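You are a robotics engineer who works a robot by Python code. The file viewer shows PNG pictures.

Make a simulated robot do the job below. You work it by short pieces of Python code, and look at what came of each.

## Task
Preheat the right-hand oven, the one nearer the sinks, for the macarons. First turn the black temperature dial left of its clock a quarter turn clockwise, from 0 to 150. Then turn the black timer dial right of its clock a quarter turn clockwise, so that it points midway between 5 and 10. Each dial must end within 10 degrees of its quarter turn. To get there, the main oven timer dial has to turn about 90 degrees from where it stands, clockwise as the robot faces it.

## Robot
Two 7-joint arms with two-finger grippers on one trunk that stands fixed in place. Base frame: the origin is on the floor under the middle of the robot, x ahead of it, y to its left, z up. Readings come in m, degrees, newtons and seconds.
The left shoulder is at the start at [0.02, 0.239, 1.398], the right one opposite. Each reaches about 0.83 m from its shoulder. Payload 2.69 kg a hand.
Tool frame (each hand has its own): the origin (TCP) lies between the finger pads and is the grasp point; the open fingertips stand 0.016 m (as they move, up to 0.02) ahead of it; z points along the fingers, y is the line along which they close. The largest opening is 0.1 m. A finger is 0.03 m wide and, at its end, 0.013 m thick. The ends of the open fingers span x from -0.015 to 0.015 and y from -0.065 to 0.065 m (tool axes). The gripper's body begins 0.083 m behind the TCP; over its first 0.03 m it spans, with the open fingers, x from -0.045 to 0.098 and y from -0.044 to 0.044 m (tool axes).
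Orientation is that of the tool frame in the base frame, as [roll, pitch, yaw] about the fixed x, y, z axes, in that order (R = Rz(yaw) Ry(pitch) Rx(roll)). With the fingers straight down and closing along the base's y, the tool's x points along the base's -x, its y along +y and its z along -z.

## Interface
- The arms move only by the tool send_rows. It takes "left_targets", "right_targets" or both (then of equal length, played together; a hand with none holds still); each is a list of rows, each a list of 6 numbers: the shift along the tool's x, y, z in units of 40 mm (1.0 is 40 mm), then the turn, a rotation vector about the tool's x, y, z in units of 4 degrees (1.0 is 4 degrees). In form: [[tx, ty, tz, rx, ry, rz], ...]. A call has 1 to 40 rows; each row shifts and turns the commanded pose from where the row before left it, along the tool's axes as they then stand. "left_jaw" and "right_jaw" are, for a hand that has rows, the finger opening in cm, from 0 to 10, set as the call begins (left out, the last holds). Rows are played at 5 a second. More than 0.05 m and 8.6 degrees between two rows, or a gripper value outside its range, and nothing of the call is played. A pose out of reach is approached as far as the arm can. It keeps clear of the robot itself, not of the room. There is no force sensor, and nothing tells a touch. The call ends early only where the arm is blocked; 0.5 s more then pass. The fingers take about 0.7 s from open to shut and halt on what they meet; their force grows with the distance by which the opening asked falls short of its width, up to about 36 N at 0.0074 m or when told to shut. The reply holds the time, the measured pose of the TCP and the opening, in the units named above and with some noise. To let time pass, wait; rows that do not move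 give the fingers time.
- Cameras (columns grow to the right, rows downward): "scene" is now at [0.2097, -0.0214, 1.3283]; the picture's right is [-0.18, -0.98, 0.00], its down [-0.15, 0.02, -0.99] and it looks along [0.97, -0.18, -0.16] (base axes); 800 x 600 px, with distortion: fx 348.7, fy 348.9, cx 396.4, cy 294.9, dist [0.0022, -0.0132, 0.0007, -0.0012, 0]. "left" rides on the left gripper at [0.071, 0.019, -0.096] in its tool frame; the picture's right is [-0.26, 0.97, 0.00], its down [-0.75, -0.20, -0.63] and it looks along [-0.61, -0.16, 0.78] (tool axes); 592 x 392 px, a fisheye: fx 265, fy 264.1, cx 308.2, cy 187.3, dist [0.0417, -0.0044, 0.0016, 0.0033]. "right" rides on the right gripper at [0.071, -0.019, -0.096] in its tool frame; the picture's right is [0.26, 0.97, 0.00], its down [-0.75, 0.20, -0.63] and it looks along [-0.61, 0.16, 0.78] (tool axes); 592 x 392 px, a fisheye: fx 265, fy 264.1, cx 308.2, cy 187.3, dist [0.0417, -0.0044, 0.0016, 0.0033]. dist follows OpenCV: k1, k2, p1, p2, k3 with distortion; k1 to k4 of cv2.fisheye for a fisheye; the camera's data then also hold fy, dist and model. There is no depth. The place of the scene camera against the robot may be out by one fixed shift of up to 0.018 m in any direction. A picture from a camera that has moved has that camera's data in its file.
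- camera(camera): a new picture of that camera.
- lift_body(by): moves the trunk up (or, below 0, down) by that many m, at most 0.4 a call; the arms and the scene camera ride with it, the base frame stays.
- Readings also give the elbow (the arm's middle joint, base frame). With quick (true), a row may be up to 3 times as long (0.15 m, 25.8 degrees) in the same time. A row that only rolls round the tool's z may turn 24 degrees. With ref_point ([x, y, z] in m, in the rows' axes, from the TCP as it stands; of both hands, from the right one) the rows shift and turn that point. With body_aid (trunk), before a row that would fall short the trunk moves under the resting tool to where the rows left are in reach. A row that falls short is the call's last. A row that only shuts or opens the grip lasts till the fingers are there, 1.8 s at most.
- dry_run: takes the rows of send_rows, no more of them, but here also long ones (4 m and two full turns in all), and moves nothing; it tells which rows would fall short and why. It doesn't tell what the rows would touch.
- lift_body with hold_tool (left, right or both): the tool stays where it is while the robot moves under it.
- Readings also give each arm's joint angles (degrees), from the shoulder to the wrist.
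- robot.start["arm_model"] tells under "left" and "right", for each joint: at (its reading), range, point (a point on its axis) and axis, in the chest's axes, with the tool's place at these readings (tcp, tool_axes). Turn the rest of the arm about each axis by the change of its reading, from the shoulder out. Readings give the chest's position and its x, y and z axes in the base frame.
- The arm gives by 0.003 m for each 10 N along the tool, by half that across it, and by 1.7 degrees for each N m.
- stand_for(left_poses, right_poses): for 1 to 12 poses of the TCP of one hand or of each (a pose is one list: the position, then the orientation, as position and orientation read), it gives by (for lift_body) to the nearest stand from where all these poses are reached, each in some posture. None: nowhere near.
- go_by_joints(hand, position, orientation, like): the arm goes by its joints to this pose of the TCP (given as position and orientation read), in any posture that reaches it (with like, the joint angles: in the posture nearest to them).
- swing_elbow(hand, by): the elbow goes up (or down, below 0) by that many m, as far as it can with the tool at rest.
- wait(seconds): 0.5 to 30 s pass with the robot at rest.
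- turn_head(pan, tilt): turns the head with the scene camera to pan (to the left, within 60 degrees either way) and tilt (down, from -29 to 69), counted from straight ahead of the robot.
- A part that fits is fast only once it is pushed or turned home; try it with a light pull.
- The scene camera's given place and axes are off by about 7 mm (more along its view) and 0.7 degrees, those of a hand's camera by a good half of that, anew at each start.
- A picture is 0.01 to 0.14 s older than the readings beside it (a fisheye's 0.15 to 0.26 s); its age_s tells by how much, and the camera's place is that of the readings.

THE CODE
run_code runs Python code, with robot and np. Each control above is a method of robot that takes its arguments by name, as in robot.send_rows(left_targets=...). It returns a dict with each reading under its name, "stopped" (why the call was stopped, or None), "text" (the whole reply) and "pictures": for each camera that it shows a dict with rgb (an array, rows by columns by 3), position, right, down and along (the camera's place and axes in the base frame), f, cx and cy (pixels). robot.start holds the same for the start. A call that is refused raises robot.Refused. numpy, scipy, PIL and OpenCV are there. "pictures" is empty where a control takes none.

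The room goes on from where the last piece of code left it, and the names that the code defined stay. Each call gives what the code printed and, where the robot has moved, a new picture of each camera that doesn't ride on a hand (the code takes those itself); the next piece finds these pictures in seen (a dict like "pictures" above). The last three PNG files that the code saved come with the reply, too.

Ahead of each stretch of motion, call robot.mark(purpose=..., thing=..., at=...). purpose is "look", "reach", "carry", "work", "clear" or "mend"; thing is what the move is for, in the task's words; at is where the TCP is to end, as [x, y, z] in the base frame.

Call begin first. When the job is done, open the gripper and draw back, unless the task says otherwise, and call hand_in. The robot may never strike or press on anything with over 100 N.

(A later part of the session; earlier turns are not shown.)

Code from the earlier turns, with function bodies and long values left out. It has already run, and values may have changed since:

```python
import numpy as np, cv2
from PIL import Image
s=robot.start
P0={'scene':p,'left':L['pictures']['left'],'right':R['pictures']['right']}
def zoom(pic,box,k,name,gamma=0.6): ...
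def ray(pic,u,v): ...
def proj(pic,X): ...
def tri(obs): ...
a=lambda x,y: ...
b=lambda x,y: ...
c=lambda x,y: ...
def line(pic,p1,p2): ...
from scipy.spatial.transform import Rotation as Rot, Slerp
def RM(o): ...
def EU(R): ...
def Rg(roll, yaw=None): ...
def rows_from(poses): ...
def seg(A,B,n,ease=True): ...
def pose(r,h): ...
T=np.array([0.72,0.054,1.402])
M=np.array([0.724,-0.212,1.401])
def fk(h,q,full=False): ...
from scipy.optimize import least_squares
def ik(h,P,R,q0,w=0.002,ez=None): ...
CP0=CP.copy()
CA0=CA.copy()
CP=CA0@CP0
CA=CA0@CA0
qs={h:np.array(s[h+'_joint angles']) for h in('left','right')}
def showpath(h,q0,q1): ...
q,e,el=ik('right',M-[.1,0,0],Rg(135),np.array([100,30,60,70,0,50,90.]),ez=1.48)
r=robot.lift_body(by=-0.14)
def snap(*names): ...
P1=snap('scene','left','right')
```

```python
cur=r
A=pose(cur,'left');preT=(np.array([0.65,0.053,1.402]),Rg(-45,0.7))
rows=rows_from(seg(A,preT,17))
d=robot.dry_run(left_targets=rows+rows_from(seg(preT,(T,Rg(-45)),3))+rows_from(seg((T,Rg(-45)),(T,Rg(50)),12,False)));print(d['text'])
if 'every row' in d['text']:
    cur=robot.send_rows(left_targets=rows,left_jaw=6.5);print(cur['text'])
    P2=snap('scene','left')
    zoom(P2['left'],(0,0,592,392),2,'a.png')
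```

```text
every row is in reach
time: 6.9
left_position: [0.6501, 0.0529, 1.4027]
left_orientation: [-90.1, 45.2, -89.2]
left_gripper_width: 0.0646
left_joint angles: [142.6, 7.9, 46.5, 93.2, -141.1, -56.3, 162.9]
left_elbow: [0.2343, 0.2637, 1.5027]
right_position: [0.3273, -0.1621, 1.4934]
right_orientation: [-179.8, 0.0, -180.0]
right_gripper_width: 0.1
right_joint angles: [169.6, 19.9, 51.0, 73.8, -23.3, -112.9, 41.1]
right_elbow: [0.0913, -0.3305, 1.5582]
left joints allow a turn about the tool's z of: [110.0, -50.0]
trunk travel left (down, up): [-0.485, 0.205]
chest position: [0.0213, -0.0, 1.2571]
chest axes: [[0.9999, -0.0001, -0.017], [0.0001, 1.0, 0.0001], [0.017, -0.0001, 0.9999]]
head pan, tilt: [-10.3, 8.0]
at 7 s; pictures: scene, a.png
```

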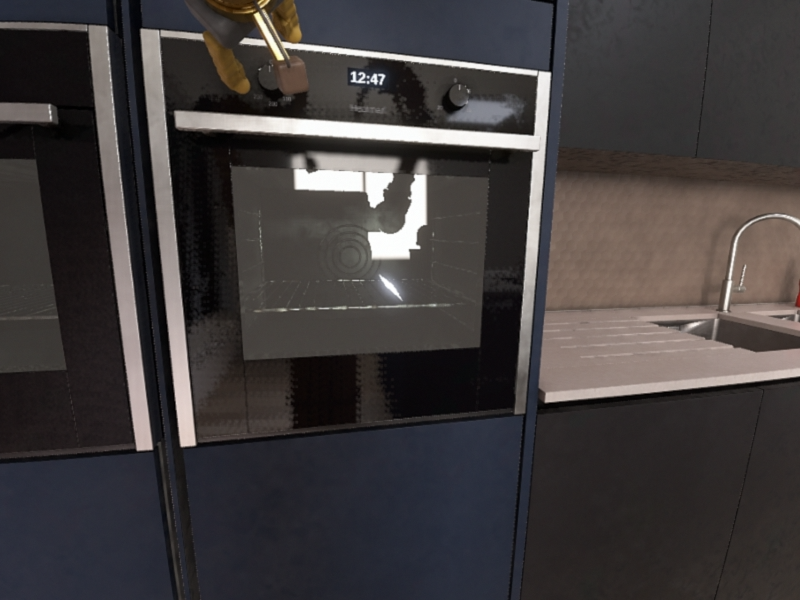

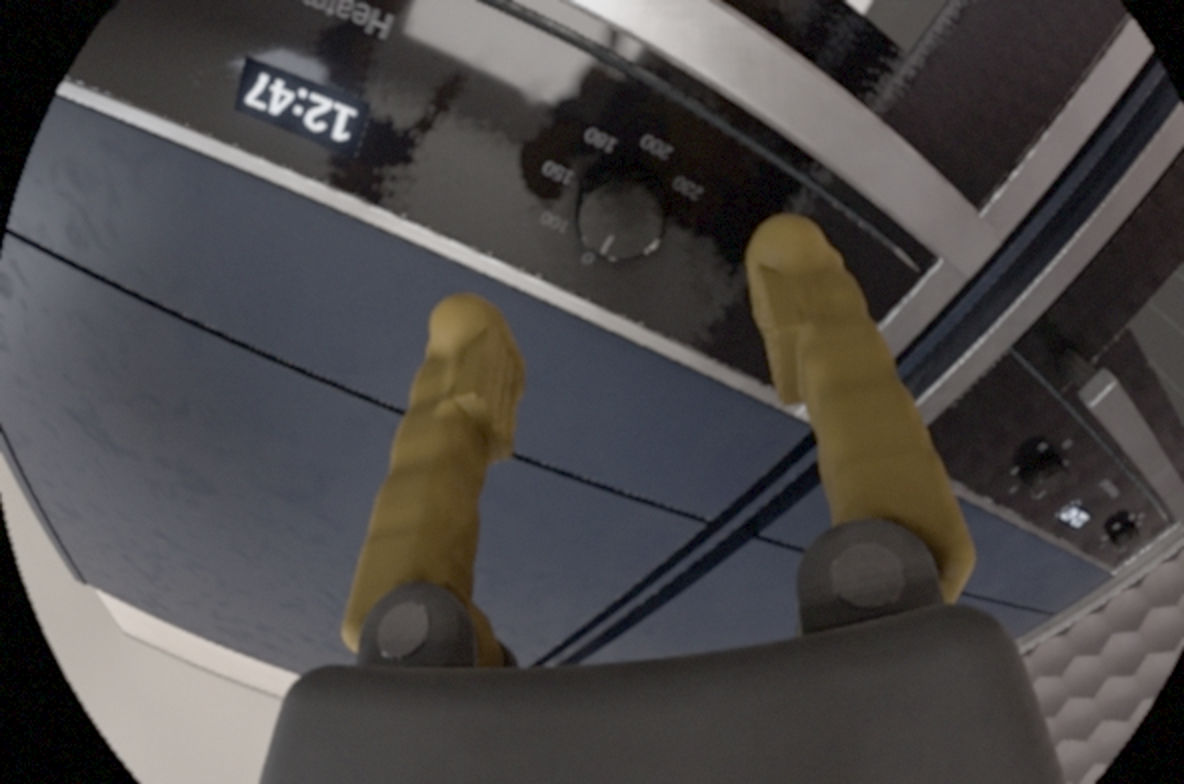

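```python
def avg(n,k=6):
    ps=[robot.camera(camera=n)['pictures'][n] for _ in range(k)]
    o=dict(ps[0]);o['rgb']=np.mean([q['rgb'] for q in ps],0)
    for key in('position','right','down','along'): o[key]=np.mean([q[key] for q in ps],0)
    return o
P2['left']=avg('left');P2['right']=avg('right');P2['scene']=avg('scene')
zoom(P2['left'],(250,50,370,150),10,'a.png',0.55)
zoom(P2['left'],(100,0,260,120),8,'b.png',0.7)
zoom(P2['scene'],(170,0,410,130),6,'c.png',0.7)
print(P2['left']['position'])
```

```text
[0.5544 0.0131 1.34  ]
at 7 s; pictures: a.png, b.png, c.png
```

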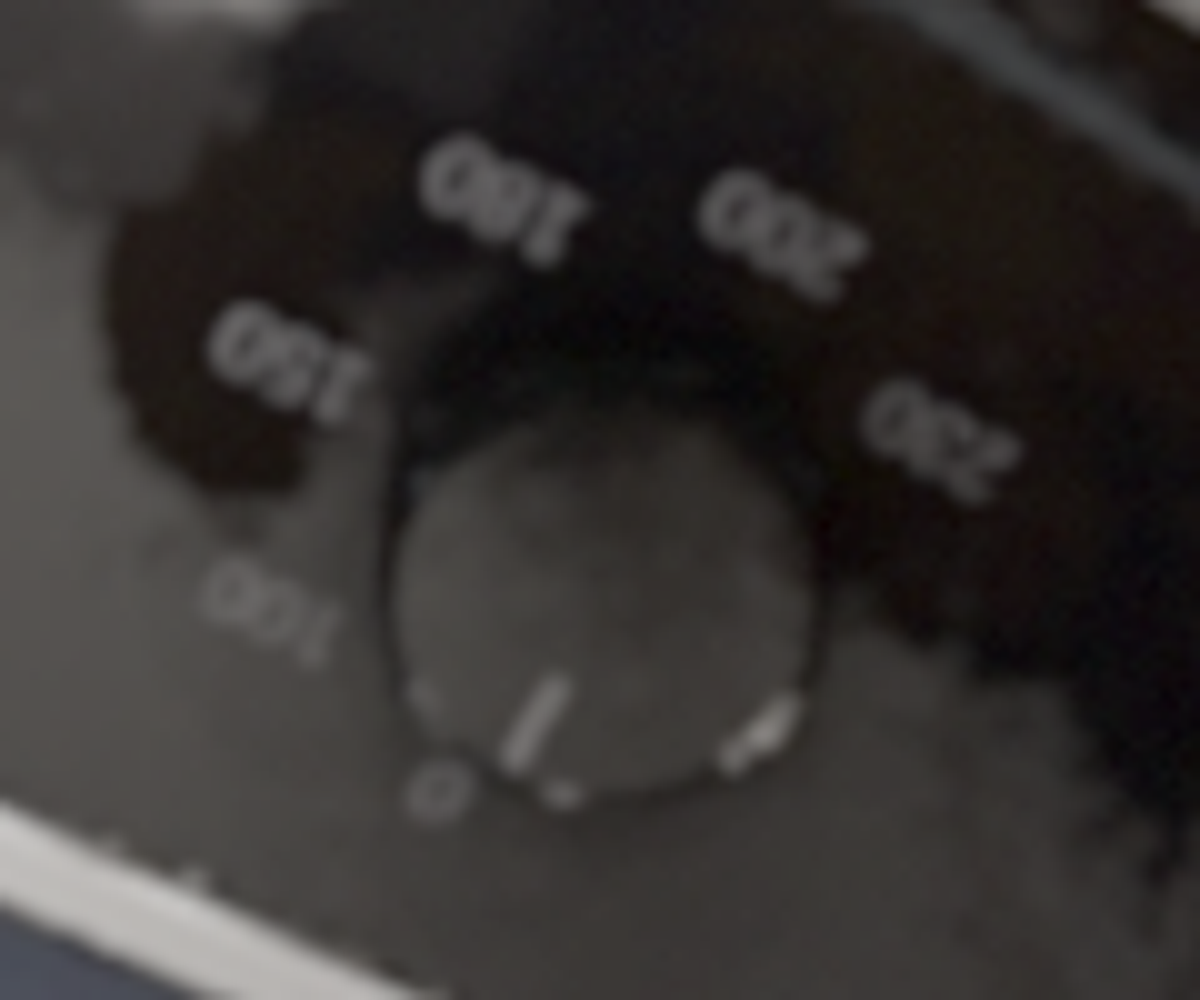

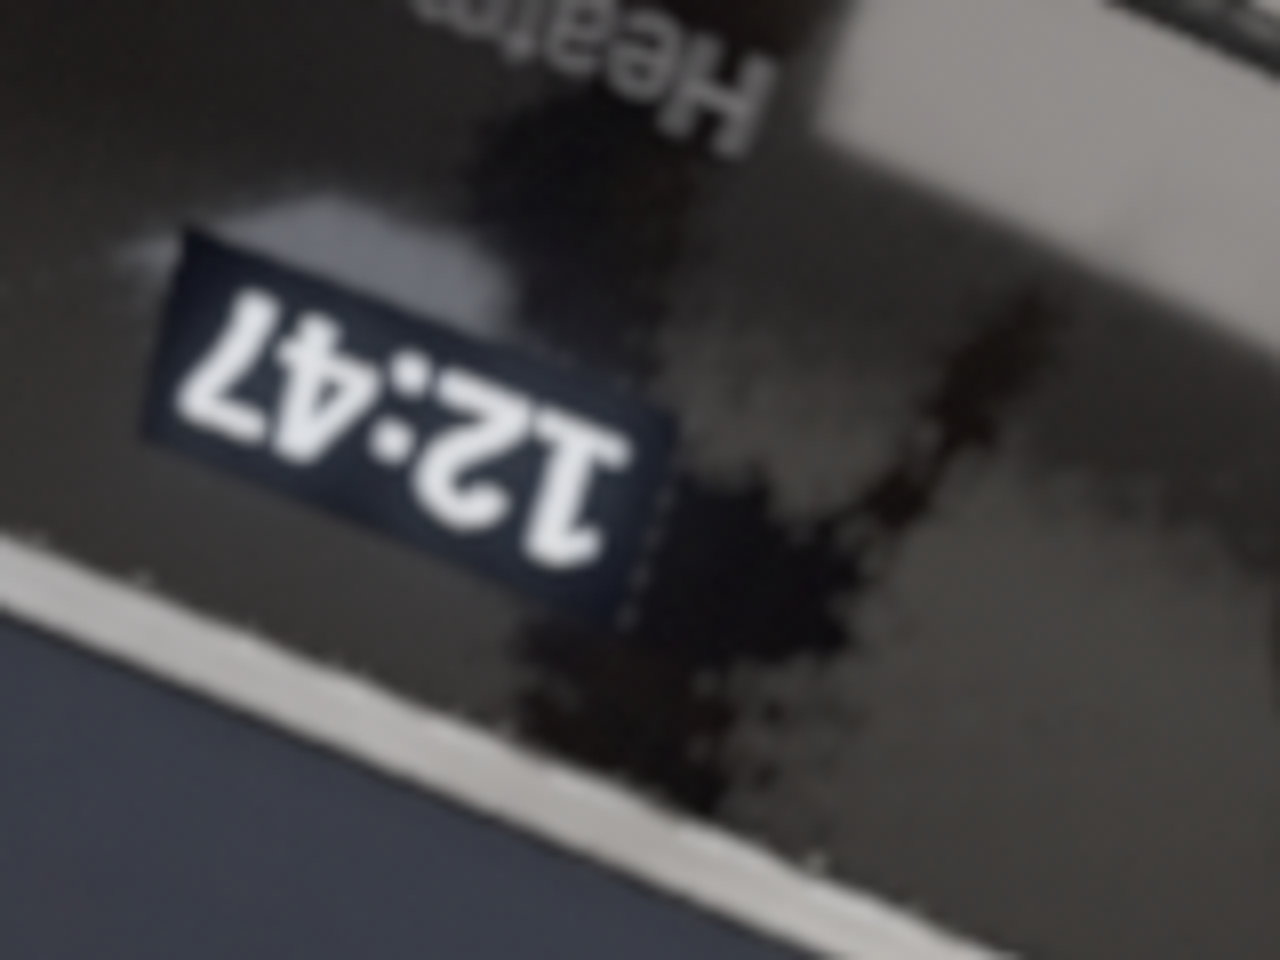

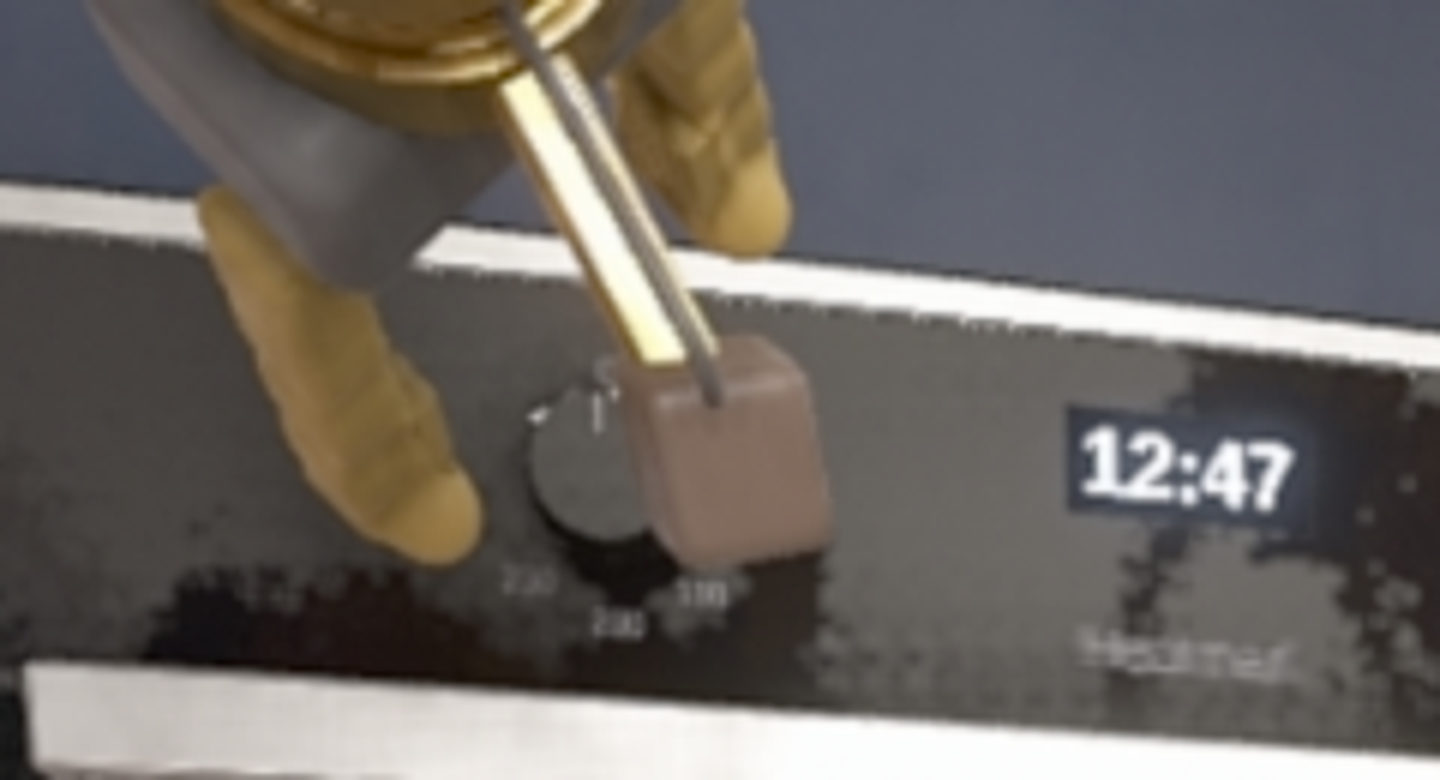

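```python
def Z(pic,cam,x0,y0,k,sig): return lambda x,y,sg=1:(pic,cam,x0+(x+.5)/k-.5,y0+(y+.5)/k-.5,sig*sg)
a0=Z(P0['left'],'left',220,200,7,.6);b0=Z(P0['right'],'right',180,200,6,.6);c0=Z(P0['scene'],'scene',140,130,4,.5)
a1=Z(P1['left'],'left',150,200,4,.6);b1=Z(P1['right'],'right',150,200,4,.6);c1=Z(P1['scene'],'scene',140,30,4,.5)
a2=Z(P2['left'],'left',250,50,10,.5);a2b=Z(P2['left'],'left',100,0,8,.5);a2f=Z(P2['left'],'left',0,0,2,.8);c2=Z(P2['scene'],'scene',170,0,6,.5)
OB={'colon':[a0(421,538),b0(697,463),c0(915,192),b1(574,555),c1(913,201),a2b(398,408),c2(1189,474)],
'T0':[a0(855,500),c0(542,147),c1(525,131),b1(848,592),a2(440,790)],
'T100':[a0(790,487),c1(584,160),b1(809,575),a2(270,612)],
'T150':[a0(762,437),c1(609,224),b1(790,538),a1(728,498),a2(288,362)],
'T180':[a0(775,384),c0(603,281),c1(589,281),a1(742,458),b1(803,501),a2(503,200),c2(703,594)],
'T200':[c0(549,302),c1(532,299),a1(784,437),b1(836,493),a2(782,236),c2(617,624)],
'T230':[a0(903,365),c0(492,277),c1(473,272),a1(827,447),a2(940,440),c2(529,581)],
'Tface':[b0(1057,436),c0(538,218),c1(521,196),a2(606,594,1.5),c2(601,463,1.5)],
'Tmark':[a0(840,422),c0(537,187),c1(519,160),a2(536,723),c2(598,412)],
'Mface':[b0(335,318),c0(1264,247),c1(1276,265),b1(286,462)],
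'Mmark':[b0(326,343),c0(1267,217),c1(1278,231),b1(282,483)],
'M0':[b0(315,412),c0(1251,180),c1(1262,204),b1(277,537)],
'M5':[b0(256,371),c0(1305,216),c1(1319,247)],
'M10':[b0(268,307),c0(1302,288),b1(245,441)],
'M15':[c0(1247,320),a0(67,465)],
'M20':[a0(119,490),b0(400,333),c0(1191,284),c1(1199,316),b1(342,460)],
'corner':[b0(1373,587),c0(116,73),c1(84,32)],
'hTL':[a0(1160,103,2),c0(172,382),c1(138,325),a1(1005,283,2)],
}
plane=['colon','T0','T100','T150','T180','T200','T230','M0','M5','M10','M15','M20']
cams=['scene','left','right']
def corr(pic,e):
    B=np.stack([pic['right'],pic['down'],pic['along']],1);U,_,Vt=np.linalg.svd(B);B=U@Vt
    o=dict(pic);o['position']=pic['position']+B@e[:3];B=B@Rot.from_rotvec(e[3:]).as_matrix()
    o['right'],o['down'],o['along']=B.T;return o
def bundle(OB,extra=None,verbose=True):
    names=list(OB);pics=[]
    for k in names:
        for o in OB[k]:
            if not any(o[0] is q for q in pics): pics.append(o[0])
    idx=lambda pic:[i for i,q in enumerate(pics) if q is pic][0]
    camof={idx(o[0]):o[1] for k in names for o in OB[k]}
    X0=np.array([tri([(o[0],o[2],o[3]) for o in OB[k]])[0] for k in names])
    n=len(names);m=len(pics)
    ps={'scene':np.array([.01,.01,.013,.012,.012,.012]),'left':np.array([.003,.003,.004,.006,.006,.006])};ps['right']=ps['left']
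    pn=np.array([.0006]*3+[.0015]*3)
    ol=[(i,idx(o[0]),o[2],o[3],o[4]) for i,k in enumerate(names) for o in OB[k]]
    def un(x): return x[:3*n].reshape(n,3),dict(zip(cams,x[3*n:3*n+18].reshape(3,6))),x[3*n+18:3*n+18+6*m].reshape(m,6),x[-3:]
    def f(x):
        X,E,N,pl=un(x);r=[]
        uv=[proj(corr(pics[j],E[camof[j]]+N[j]),X) for j in range(m)]
        for i,j,u,v,sg in ol: r+=list((uv[j][i]-[u,v])/sg)
        for c_ in cams: r+=list(E[c_]/ps[c_])
        r+=list((N/pn).ravel())
        D=dict(zip(names,X));off=lambda k:pl[0]+pl[1]*D[k][1]-D[k][0]
        for k in plane:
            if k in D: r.append(off(k)/.0005)
        for k in('Tface','Tmark','Mface','Mmark'): r.append((off(k)-pl[2])/.0005)
        r.append((D['Tface'][2]-D['Mface'][2])/.0005)
        r.append((D['T0'][2]-D['M0'][2])/.001)
        if extra: r+=extra(D,E,pl)
        return np.array(r)
    x0=np.r_[X0.ravel(),np.zeros(18+6*m),.742,0,.02]
    o=least_squares(f,x0,x_scale=.001,loss='soft_l1',f_scale=2)
    X,E,N,pl=un(o.x);sd=np.sqrt(np.diag(np.linalg.inv(o.jac.T@o.jac)))
    if verbose:
        rr=o.fun[:2*len(ol)].reshape(-1,2)
        for i,k in enumerate(names): print(k,X[i],sd[3*i:3*i+3],np.linalg.norm(rr[[t[0]==i for t in ol]],axis=1).round(1))
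        for c_ in cams: print(c_,E[c_][:3],np.degrees(E[c_][3:]).round(2))
        print('plane',pl,sd[-3:])
    return dict(zip(names,X)),E,pl
D_,E_,pl=bundle(OB)
```

```text
colon [ 0.7474 -0.0811  1.4194] [0.0023 0.0024 0.0019] [0.7 2.  0.2 0.1 0.3 0.4 0.1]
T0 [0.7471 0.0546 1.4299] [0.0022 0.0025 0.0018] [0.4 0.6 0.4 0.4 0.3]
T100 [0.7471 0.035  1.4222] [0.0022 0.0024 0.0018] [0.6 0.5 0.5 0.1]
T150 [0.7471 0.0268 1.4023] [0.0022 0.0024 0.0018] [0.9 0.5 0.1 0.4 0.7]
T180 [0.747  0.0347 1.3829] [0.0022 0.0024 0.0018] [1.3 0.2 0.4 0.2 1.1 0.6 0.1]
T200 [0.7473 0.0545 1.3751] [0.0022 0.0024 0.0019] [0.4 0.3 0.5 0.6 0.1 0.4]
T230 [0.7474 0.074  1.383 ] [0.0022 0.0025 0.0018] [0.7 0.5 0.4 0.4 0.2 0.3]
Tface [0.7284 0.054  1.4017] [0.0022 0.0024 0.0018] [0.6 0.9 0.2 1.  0.9]
Tmark [0.7285 0.0543 1.4129] [0.0022 0.0024 0.0018] [0.7 0.4 0.1 0.2 0.3]
Mface [ 0.7281 -0.2156  1.4015] [0.0027 0.0027 0.0019] [0.8 0.3 0.3 0.8]
Mmark [ 0.7279 -0.2161  1.4127] [0.0027 0.0027 0.0019] [0.6 0.1 0.6 0.4]
M0 [ 0.7469 -0.2158  1.4299] [0.0026 0.0027 0.0019] [1.  0.5 0.3 1.6]
M5 [ 0.7469 -0.2395  1.4166] [0.0027 0.0028 0.002 ] [0.  0.4 0.4]
M10 [ 0.7469 -0.2393  1.3883] [0.0027 0.0028 0.002 ] [1.4 0.2 0.8]
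M15 [ 0.7469 -0.216   1.375 ] [0.0026 0.0028 0.0021] [0.2 0.4]
M20 [ 0.747  -0.1921  1.3881] [0.0026 0.0027 0.002 ] [0.2 0.1 0.5 0.5 0.3]
corner [0.7452 0.1927 1.448 ] [0.003  0.0029 0.0019] [0.4 0.6 0.4]
hTL [0.6969 0.1652 1.3429] [0.0028 0.0027 0.002 ] [0.1 0.2 0.2 0.2]
scene [ 0.0016  0.0002 -0.0162] [-0.56  0.52 -0.35]
left [ 0.0002  0.0031 -0.0076] [-0.2  -0.09  0.14]
right [-0.0009  0.0019  0.0069] [-0.06  0.04 -0.02]
plane [0.7472 0.0011 0.0188] [0.0022 0.0058 0.0009]
at 7 s; pictures: none, as the robot has not moved
```

```python
zoom(P1['left'],(140,80,520,370),4,'a.png',0.8)
zoom(P2['right'],(90,80,500,392),4,'b.png',0.8)
zoom(P2['left'],(150,90,510,350),4,'c.png',0.7)
```

```text
at 7 s; pictures: a.png, b.png, c.png
```

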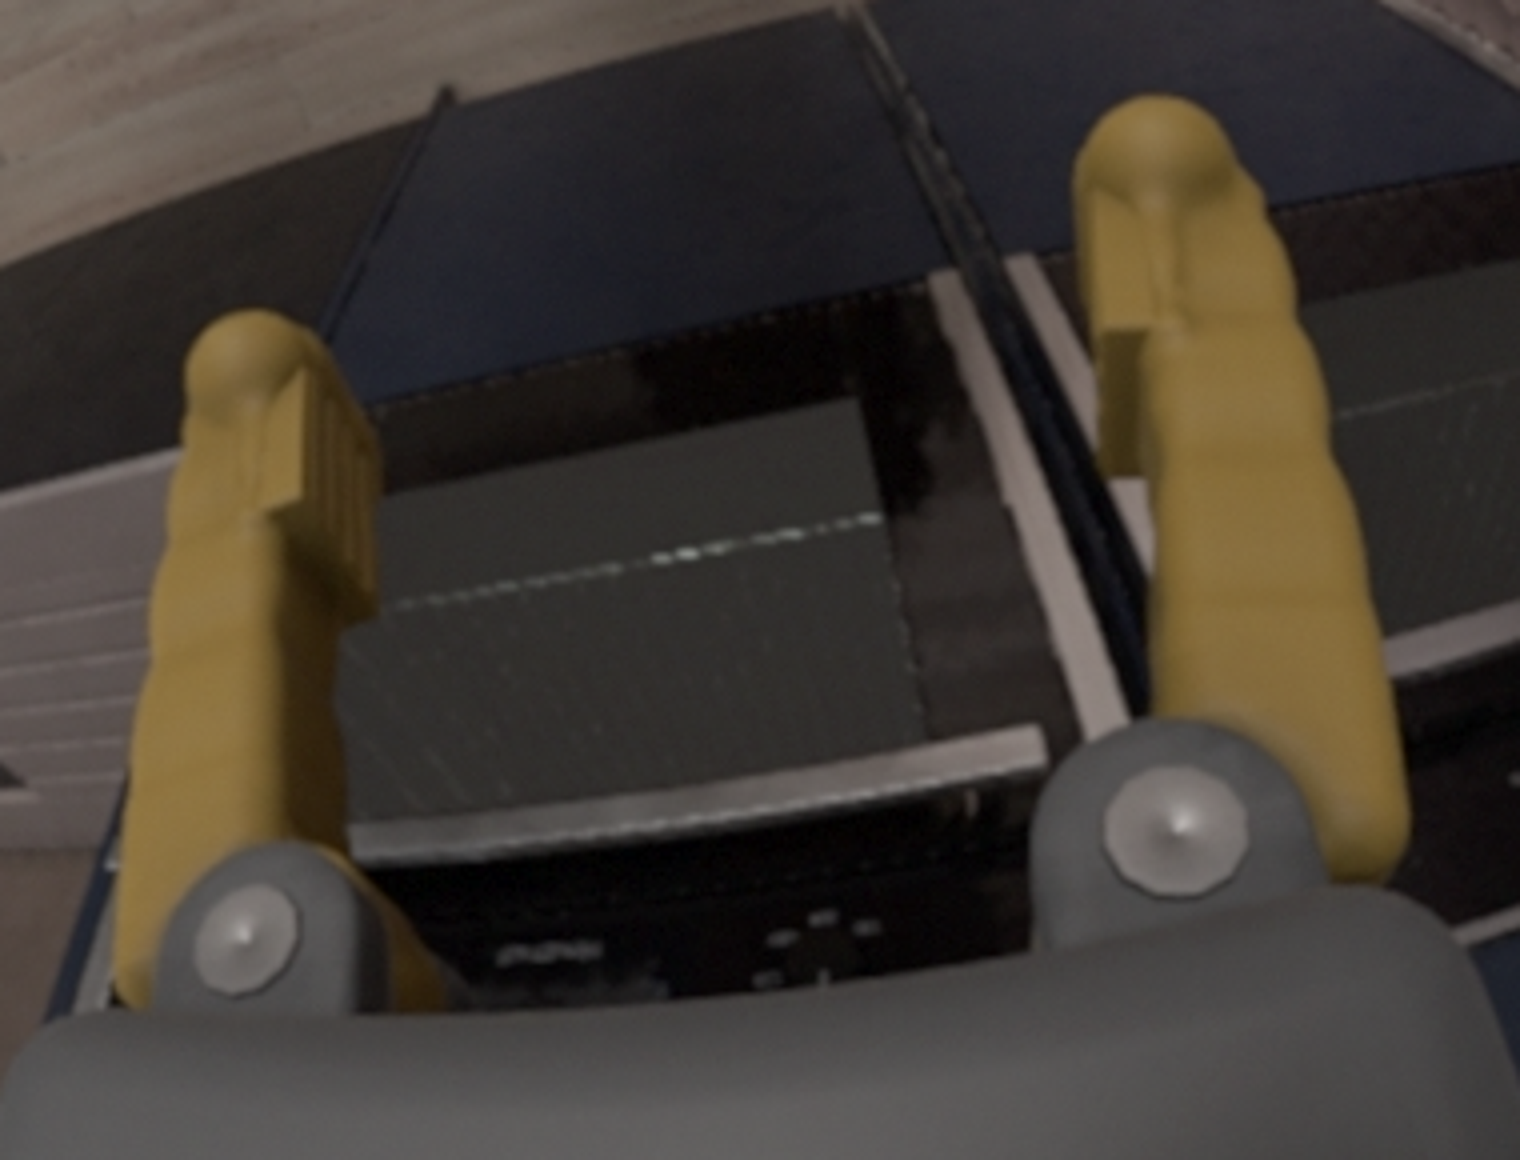

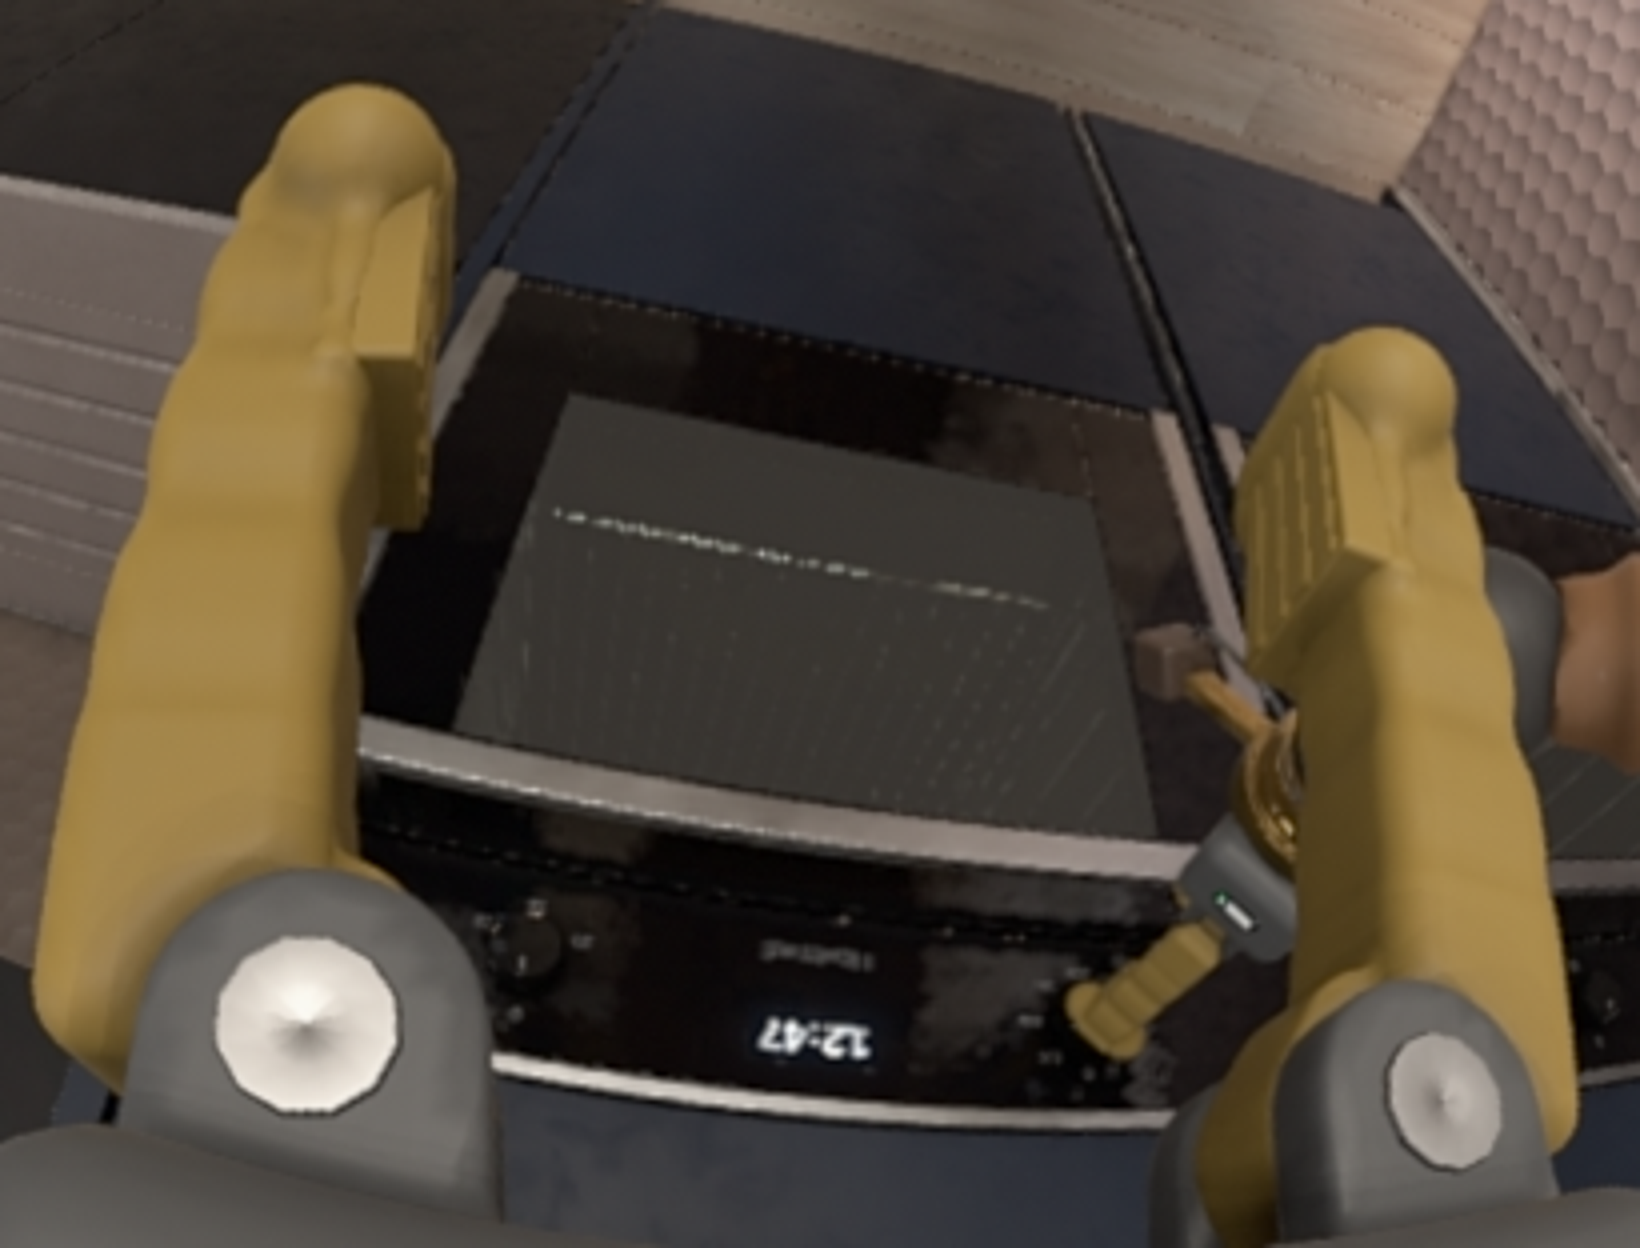

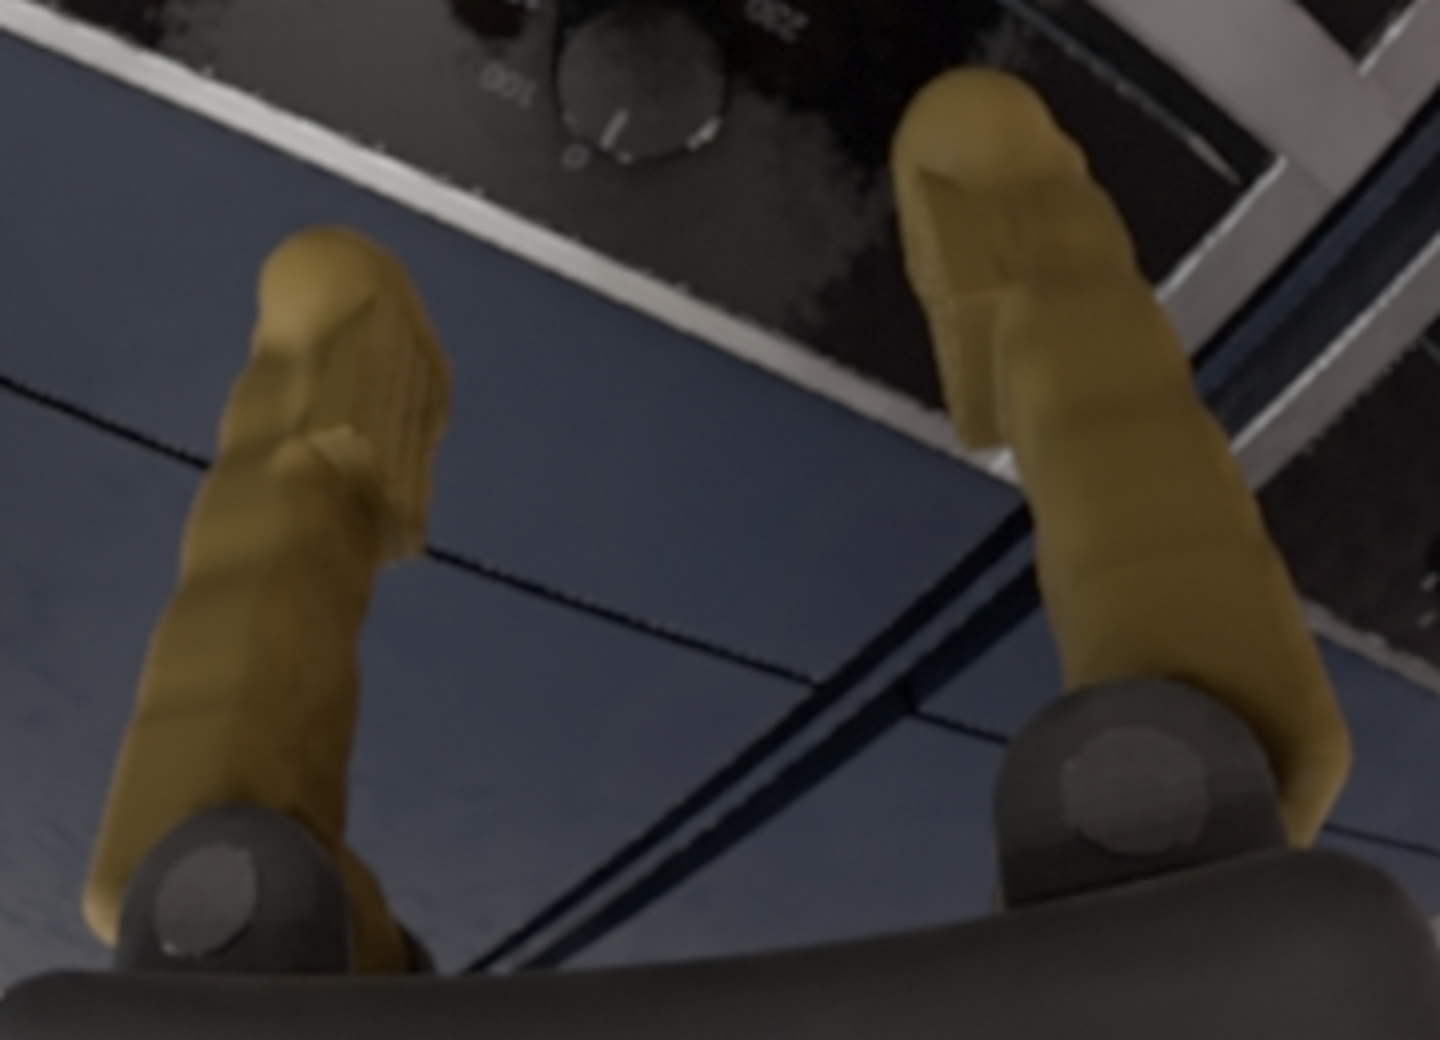

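```python
def toolcam(h,k=12):
    acc=[]
    for _ in range(k):
        r=robot.camera(camera=h);q=r['pictures'][h]
        if h+'_position' in r: P,R=pose(r,h)
        else: P,R=pose(cur,h)
        acc.append([R.T@(q['position']-P),R.T@q['right'],R.T@q['down'],R.T@q['along']])
    m=np.mean(acc,0);o=dict(q);o['position'],o['right'],o['down'],o['along']=m;print(h,m,list(r.keys()));return o
TC={h:toolcam(h) for h in('left','right')}
```

```text
left [[ 0.0716  0.0171 -0.0962]
 [-0.256   0.9667 -0.0026]
 [-0.7513 -0.2007 -0.6286]
 [-0.6083 -0.159   0.7777]] ['stopped', 'text', 'taken', 'pictures']
right [[ 0.0699 -0.0196 -0.0958]
 [ 0.2575  0.9663  0.0003]
 [-0.751   0.2003 -0.6293]
 [-0.6081  0.1618  0.7771]] ['stopped', 'text', 'taken', 'pictures']
at 7 s; pictures: none, as the robot has not moved
```

```python
c15,s15,s39,c39=np.cos(np.radians(15)),np.sin(np.radians(15)),np.sin(np.radians(39)),np.cos(np.radians(39))
for h,sg in(('left',1),('right',-1)):
    TC[h]['position']=np.array([.071,.019*sg,-.096]);TC[h]['right']=np.array([-s15*sg,c15,0]);TC[h]['along']=np.array([-s39*c15,-s39*s15*sg,c39]);TC[h]['down']=np.cross(TC[h]['along'],TC[h]['right'])
px=lambda x0,y0,k:(lambda x,y:np.array([x0+(x+.5)/k-.5,y0+(y+.5)/k-.5]))
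la=px(140,80,4);rb=px(90,80,4);lc=px(150,90,4)
# feature: list of (cam, sign x, sign y, pixel)
G={'screw':[('left',1,1,la(1177,829)),('left',1,-1,la(246,939)),('right',1,-1,rb(306,1024)),('right',1,1,rb(1445,1100))],
'rear':[('left',1,1,la(1099,331)),('left',1,-1,la(302,499)),('left',-1,1,la(1106,477)),('left',-1,-1,la(377,612)),
 ('right',1,-1,rb(415,357)),('right',1,1,rb(1343,545)),('right',-1,-1,rb(420,528)),('right',-1,1,rb(1250,668))],
'front':[('left',1,1,la(1093,190)),('left',1,-1,la(306,366)),('right',1,-1,rb(434,190)),('right',1,1,rb(1328,394))],
'rear2':[('left',1,1,lc(950,296)),('left',1,-1,lc(350,428)),('left',-1,1,lc(965,448)),('left',-1,-1,lc(424,550))],
'front2':[('left',1,1,lc(918,171)),('left',1,-1,lc(378,293))]}
def gfit(E,show=False):
    r=[];out={};C={h:corr(TC[h],E[h]) for h in TC}
    for k,obs in G.items():
        A=np.zeros((3,3));b=np.zeros(3)
        for h,sx,sy,uv in obs:
            o,d=ray(C[h],*uv);S=np.array([sx,sy,1]);o=o*S;d=d*S;Mx=np.eye(3)-np.outer(d,d);A+=Mx;b+=Mx@o
        X=np.linalg.solve(A,b);out[k]=X
        e=[(proj(C[h],X*[sx,sy,1])[0]-uv)/.8 for h,sx,sy,uv in obs];r+=list(np.ravel(e))
        if show: print(k,X,np.linalg.norm(e,axis=1).round(1))
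    return r,out
D_,E_,pl=bundle(OB,lambda D,E,pl:gfit(E)[0])
_=gfit(E_,True)
```

```text
colon [ 0.7448 -0.084   1.4202] [0.0016 0.0011 0.0013] [0.9 2.  0.2 0.3 0.3 0.4 0.1]
T0 [0.7448 0.0512 1.4306] [0.0016 0.0009 0.0013] [0.2 0.6 0.3 0.3 0.3]
T100 [0.7447 0.0317 1.4228] [0.0016 0.0009 0.0013] [0.6 0.5 0.6 0.2]
T150 [0.7448 0.0235 1.4031] [0.0016 0.0009 0.0013] [1.  0.5 0.3 0.4 0.7]
T180 [0.7447 0.0314 1.3837] [0.0016 0.0009 0.0013] [1.3 0.2 0.4 0.1 1.1 0.6 0.1]
T200 [0.745  0.0511 1.3759] [0.0017 0.0009 0.0013] [0.4 0.3 0.6 0.6 0.2 0.5]
T230 [0.7451 0.0705 1.3838] [0.0017 0.0009 0.0013] [0.5 0.5 0.4 0.4 0.2 0.3]
Tface [0.7262 0.0506 1.4025] [0.0017 0.0009 0.0013] [0.8 0.9 0.3 1.  0.8]
Tmark [0.7262 0.051  1.4136] [0.0017 0.0009 0.0013] [0.7 0.4 0.1 0.2 0.3]
Mface [ 0.7253 -0.2177  1.4024] [0.002  0.0015 0.0013] [0.7 0.3 0.3 0.7]
Mmark [ 0.7251 -0.2182  1.4136] [0.002  0.0015 0.0014] [0.6 0.1 0.5 0.4]
M0 [ 0.744  -0.2179  1.4307] [0.0019 0.0015 0.0014] [0.9 0.4 0.3 1.6]
M5 [ 0.744  -0.2416  1.4175] [0.002  0.0016 0.0014] [0.1 0.4 0.5]
M10 [ 0.744  -0.2414  1.3893] [0.002  0.0017 0.0015] [1.4 0.2 0.8]
M15 [ 0.7441 -0.2183  1.3762] [0.002  0.0017 0.0016] [0. 0.]
M20 [ 0.7442 -0.1945  1.3892] [0.0019 0.0014 0.0014] [0.5 0.1 0.5 0.6 0.2]
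corner [0.7432 0.1888 1.4484] [0.0025 0.0015 0.0015] [0.3 0.6 0.5]
hTL [0.6947 0.1613 1.3437] [0.0024 0.0012 0.0015] [0.2 0.2 0.2 0. ]
scene [ 0.0038 -0.0013 -0.0161] [-0.55  0.63 -0.38]
left [-0.0024  0.004  -0.0091] [-0.07 -0.25  0.02]
right [-0.001  -0.0001  0.0078] [-0.21 -0.19  0.05]
plane [0.7448 0.0032 0.0188] [0.0016 0.005  0.0008]
screw [ 0.0117  0.0327 -0.0756] [0.2 0.2 0.4 0.5]
rear [ 0.01    0.0435 -0.0218] [0.8 0.4 1.1 0.5 0.5 0.6 1.3 1.1]
front [0.0105 0.0514 0.0053] [0.6 0.9 0.3 0.6]
rear2 [ 0.0104  0.0324 -0.0199] [0.7 0.8 0.2 0.4]
front2 [0.0099 0.0351 0.0077] [0.3 0.3]
at 7 s; pictures: none, as the robot has not moved
```

```python
C={h:corr(TC[h],E_[h]) for h in TC}
def sphfit(obs):
    def f(x):
        r=[]
        for h,sy,uvs in obs:
            for uv in uvs:
                o,d=ray(C[h],*uv);X=x[:3]*[1,sy,1];r.append(np.linalg.norm(np.cross(X-o,d))-x[3])
        return np.array(r)*1000
    o=least_squares(f,[.008,.055,.01,.0065],x_scale=.001);return o.x,o.fun.round(2)
x,e=sphfit([('left',1,[la(1160,95),la(1110,112),la(1205,110),la(1232,150),la(1088,145)]),('left',-1,[la(250,308),la(205,325),la(186,368),la(292,322)]),
('right',-1,[rb(362,83),rb(305,102),rb(278,145),rb(415,101),rb(441,138)]),('right',1,[rb(1388,326),rb(1435,345),rb(1456,395),rb(1345,338)])])
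print(x,e,'tip z',x[2]+x[3],'outer y',x[1]+x[3])
x,e=sphfit([('left',1,[lc(975,68),lc(920,88),lc(1025,85),lc(1050,120)]),('left',-1,[lc(325,227),lc(280,245),lc(258,290),lc(370,240)])])
print(x,e,'tip z',x[2]+x[3],'outer y',x[1]+x[3])
def rect(pic,cam,xp,yc,zc,half=0.04,n=800,gamma=.55):
    q=corr(pic,E_[cam]);g=np.linspace(half,-half,n);Y,Zz=np.meshgrid(yc+g,zc+g)
    uv=proj(q,np.stack([np.full(Y.size,xp),Y.ravel(),Zz.ravel()],1)).reshape(n,n,2).astype(np.float32)
    a=(255*(pic['rgb']/255.)**gamma).astype(np.uint8)
    return cv2.remap(a,uv[...,0],uv[...,1],cv2.INTER_CUBIC)
Tf=D_['Tface']
im=rect(P2['left'],'left',Tf[0],Tf[1],Tf[2]);im=np.clip(im*1.6,0,255).astype(np.uint8)
cv2.circle(im,(400,400),170,(255,0,0),1);cv2.drawMarker(im,(400,400),(255,0,0))
im2=rect(P2['left'],'left',pl[0],Tf[1],Tf[2]);im2=np.clip(im2*1.6,0,255).astype(np.uint8)
cv2.circle(im2,(400,400),190,(255,0,0),1);cv2.drawMarker(im2,(400,400),(255,0,0))
Image.fromarray(np.hstack([im,im2])).save('a.png')
```

```text
[0.0106 0.0607 0.0069 0.0092] [-0.13 -0.15  0.17  0.29 -0.15  0.2   0.34 -0.09  0.19 -0.3  -0.19 -0.26  0.01  0.2  -0.05  0.2  -0.06 -0.19] tip z 0.016106942788941744 outer y 0.0698803193278229
[0.01   0.0432 0.0103 0.0097] [ 0.11  0.38  0.15  0.09 -0.27 -0.14 -0.16 -0.16] tip z 0.02000755706286053 outer y 0.052924475229409296
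at 7 s; pictures: a.png
```

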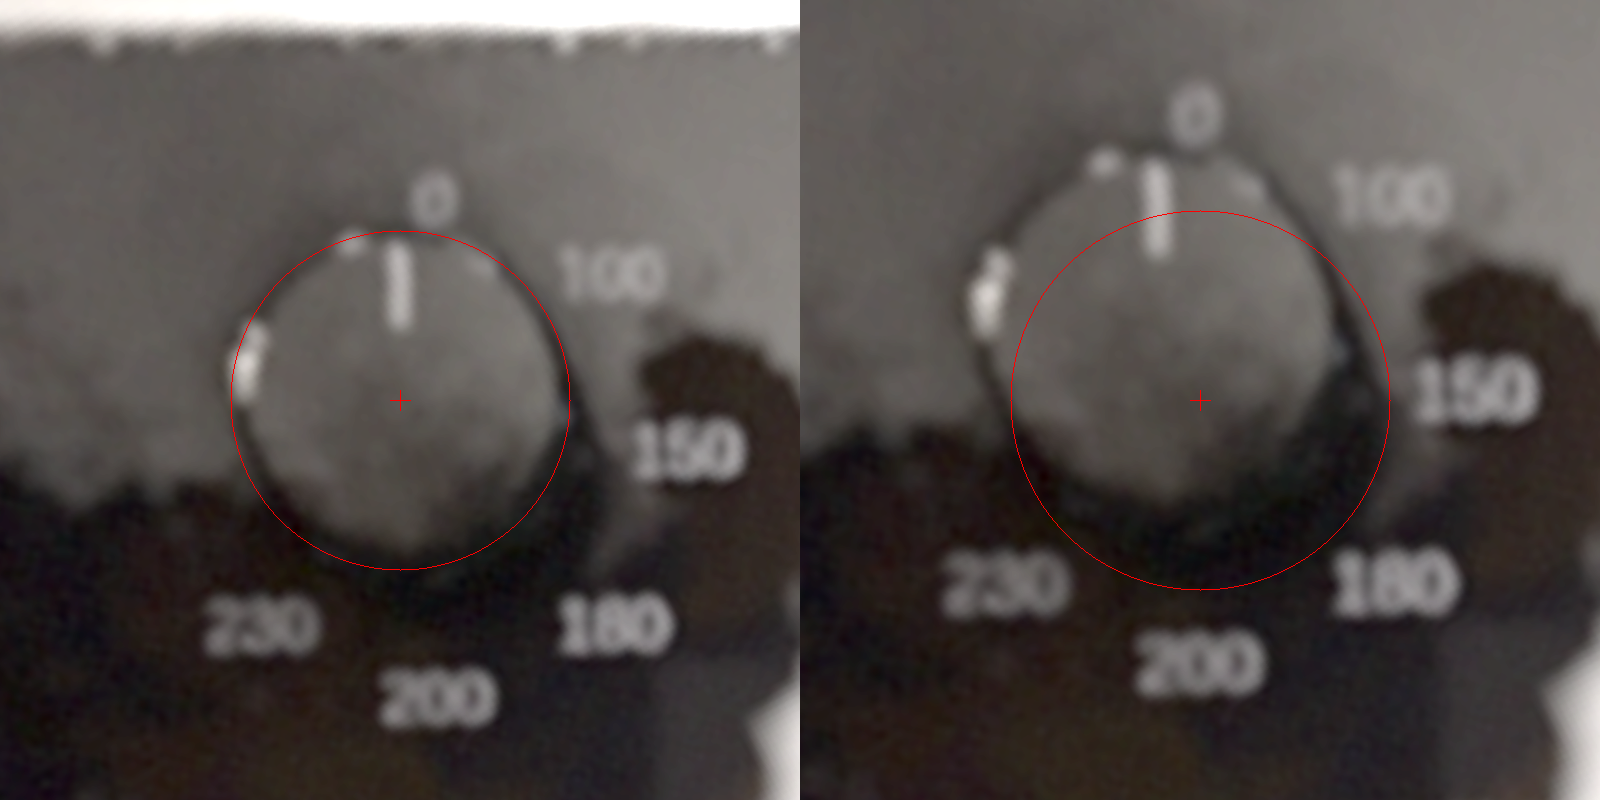

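```python
gT=(np.array([0.7220,0.0509,1.4028]),Rg(-45,0.0))
robot.mark(purpose='reach',thing='black temperature dial',at=[float(v) for v in gT[0]])
A=pose(cur,'left')
rows=rows_from(seg(A,gT,6))
cur=robot.send_rows(left_targets=rows,left_jaw=5.2);print(cur['text'])
P3={'left':avg('left'),'scene':avg('scene'),'right':avg('right')}
zoom(P3['left'],(200,90,440,290),6,'a.png',0.55)
zoom(P3['scene'],(170,0,410,130),6,'c.png',0.7)
```

```text
time: 9.3
left_position: [0.7216, 0.0515, 1.4027]
left_orientation: [-89.7, 44.6, -89.8]
left_gripper_width: 0.0519
left_joint angles: [133.9, 4.1, 45.2, 74.2, -141.9, -46.0, 158.5]
left_elbow: [0.2691, 0.2408, 1.4676]
right_position: [0.3276, -0.162, 1.4932]
right_orientation: [-179.8, -0.1, -180.0]
right_gripper_width: 0.1
right_joint angles: [169.6, 19.9, 51.0, 73.8, -23.3, -112.9, 41.1]
right_elbow: [0.0913, -0.3305, 1.5582]
left joints allow a turn about the tool's z of: [100.0, -50.0]
trunk travel left (down, up): [-0.485, 0.205]
chest position: [0.0215, 0.0001, 1.2571]
chest axes: [[0.9999, -0.0001, -0.0172], [0.0001, 1.0, 0.0], [0.0172, 0.0, 0.9999]]
head pan, tilt: [-10.3, 8.0]
at 9 s; pictures: scene, a.png, c.png
```

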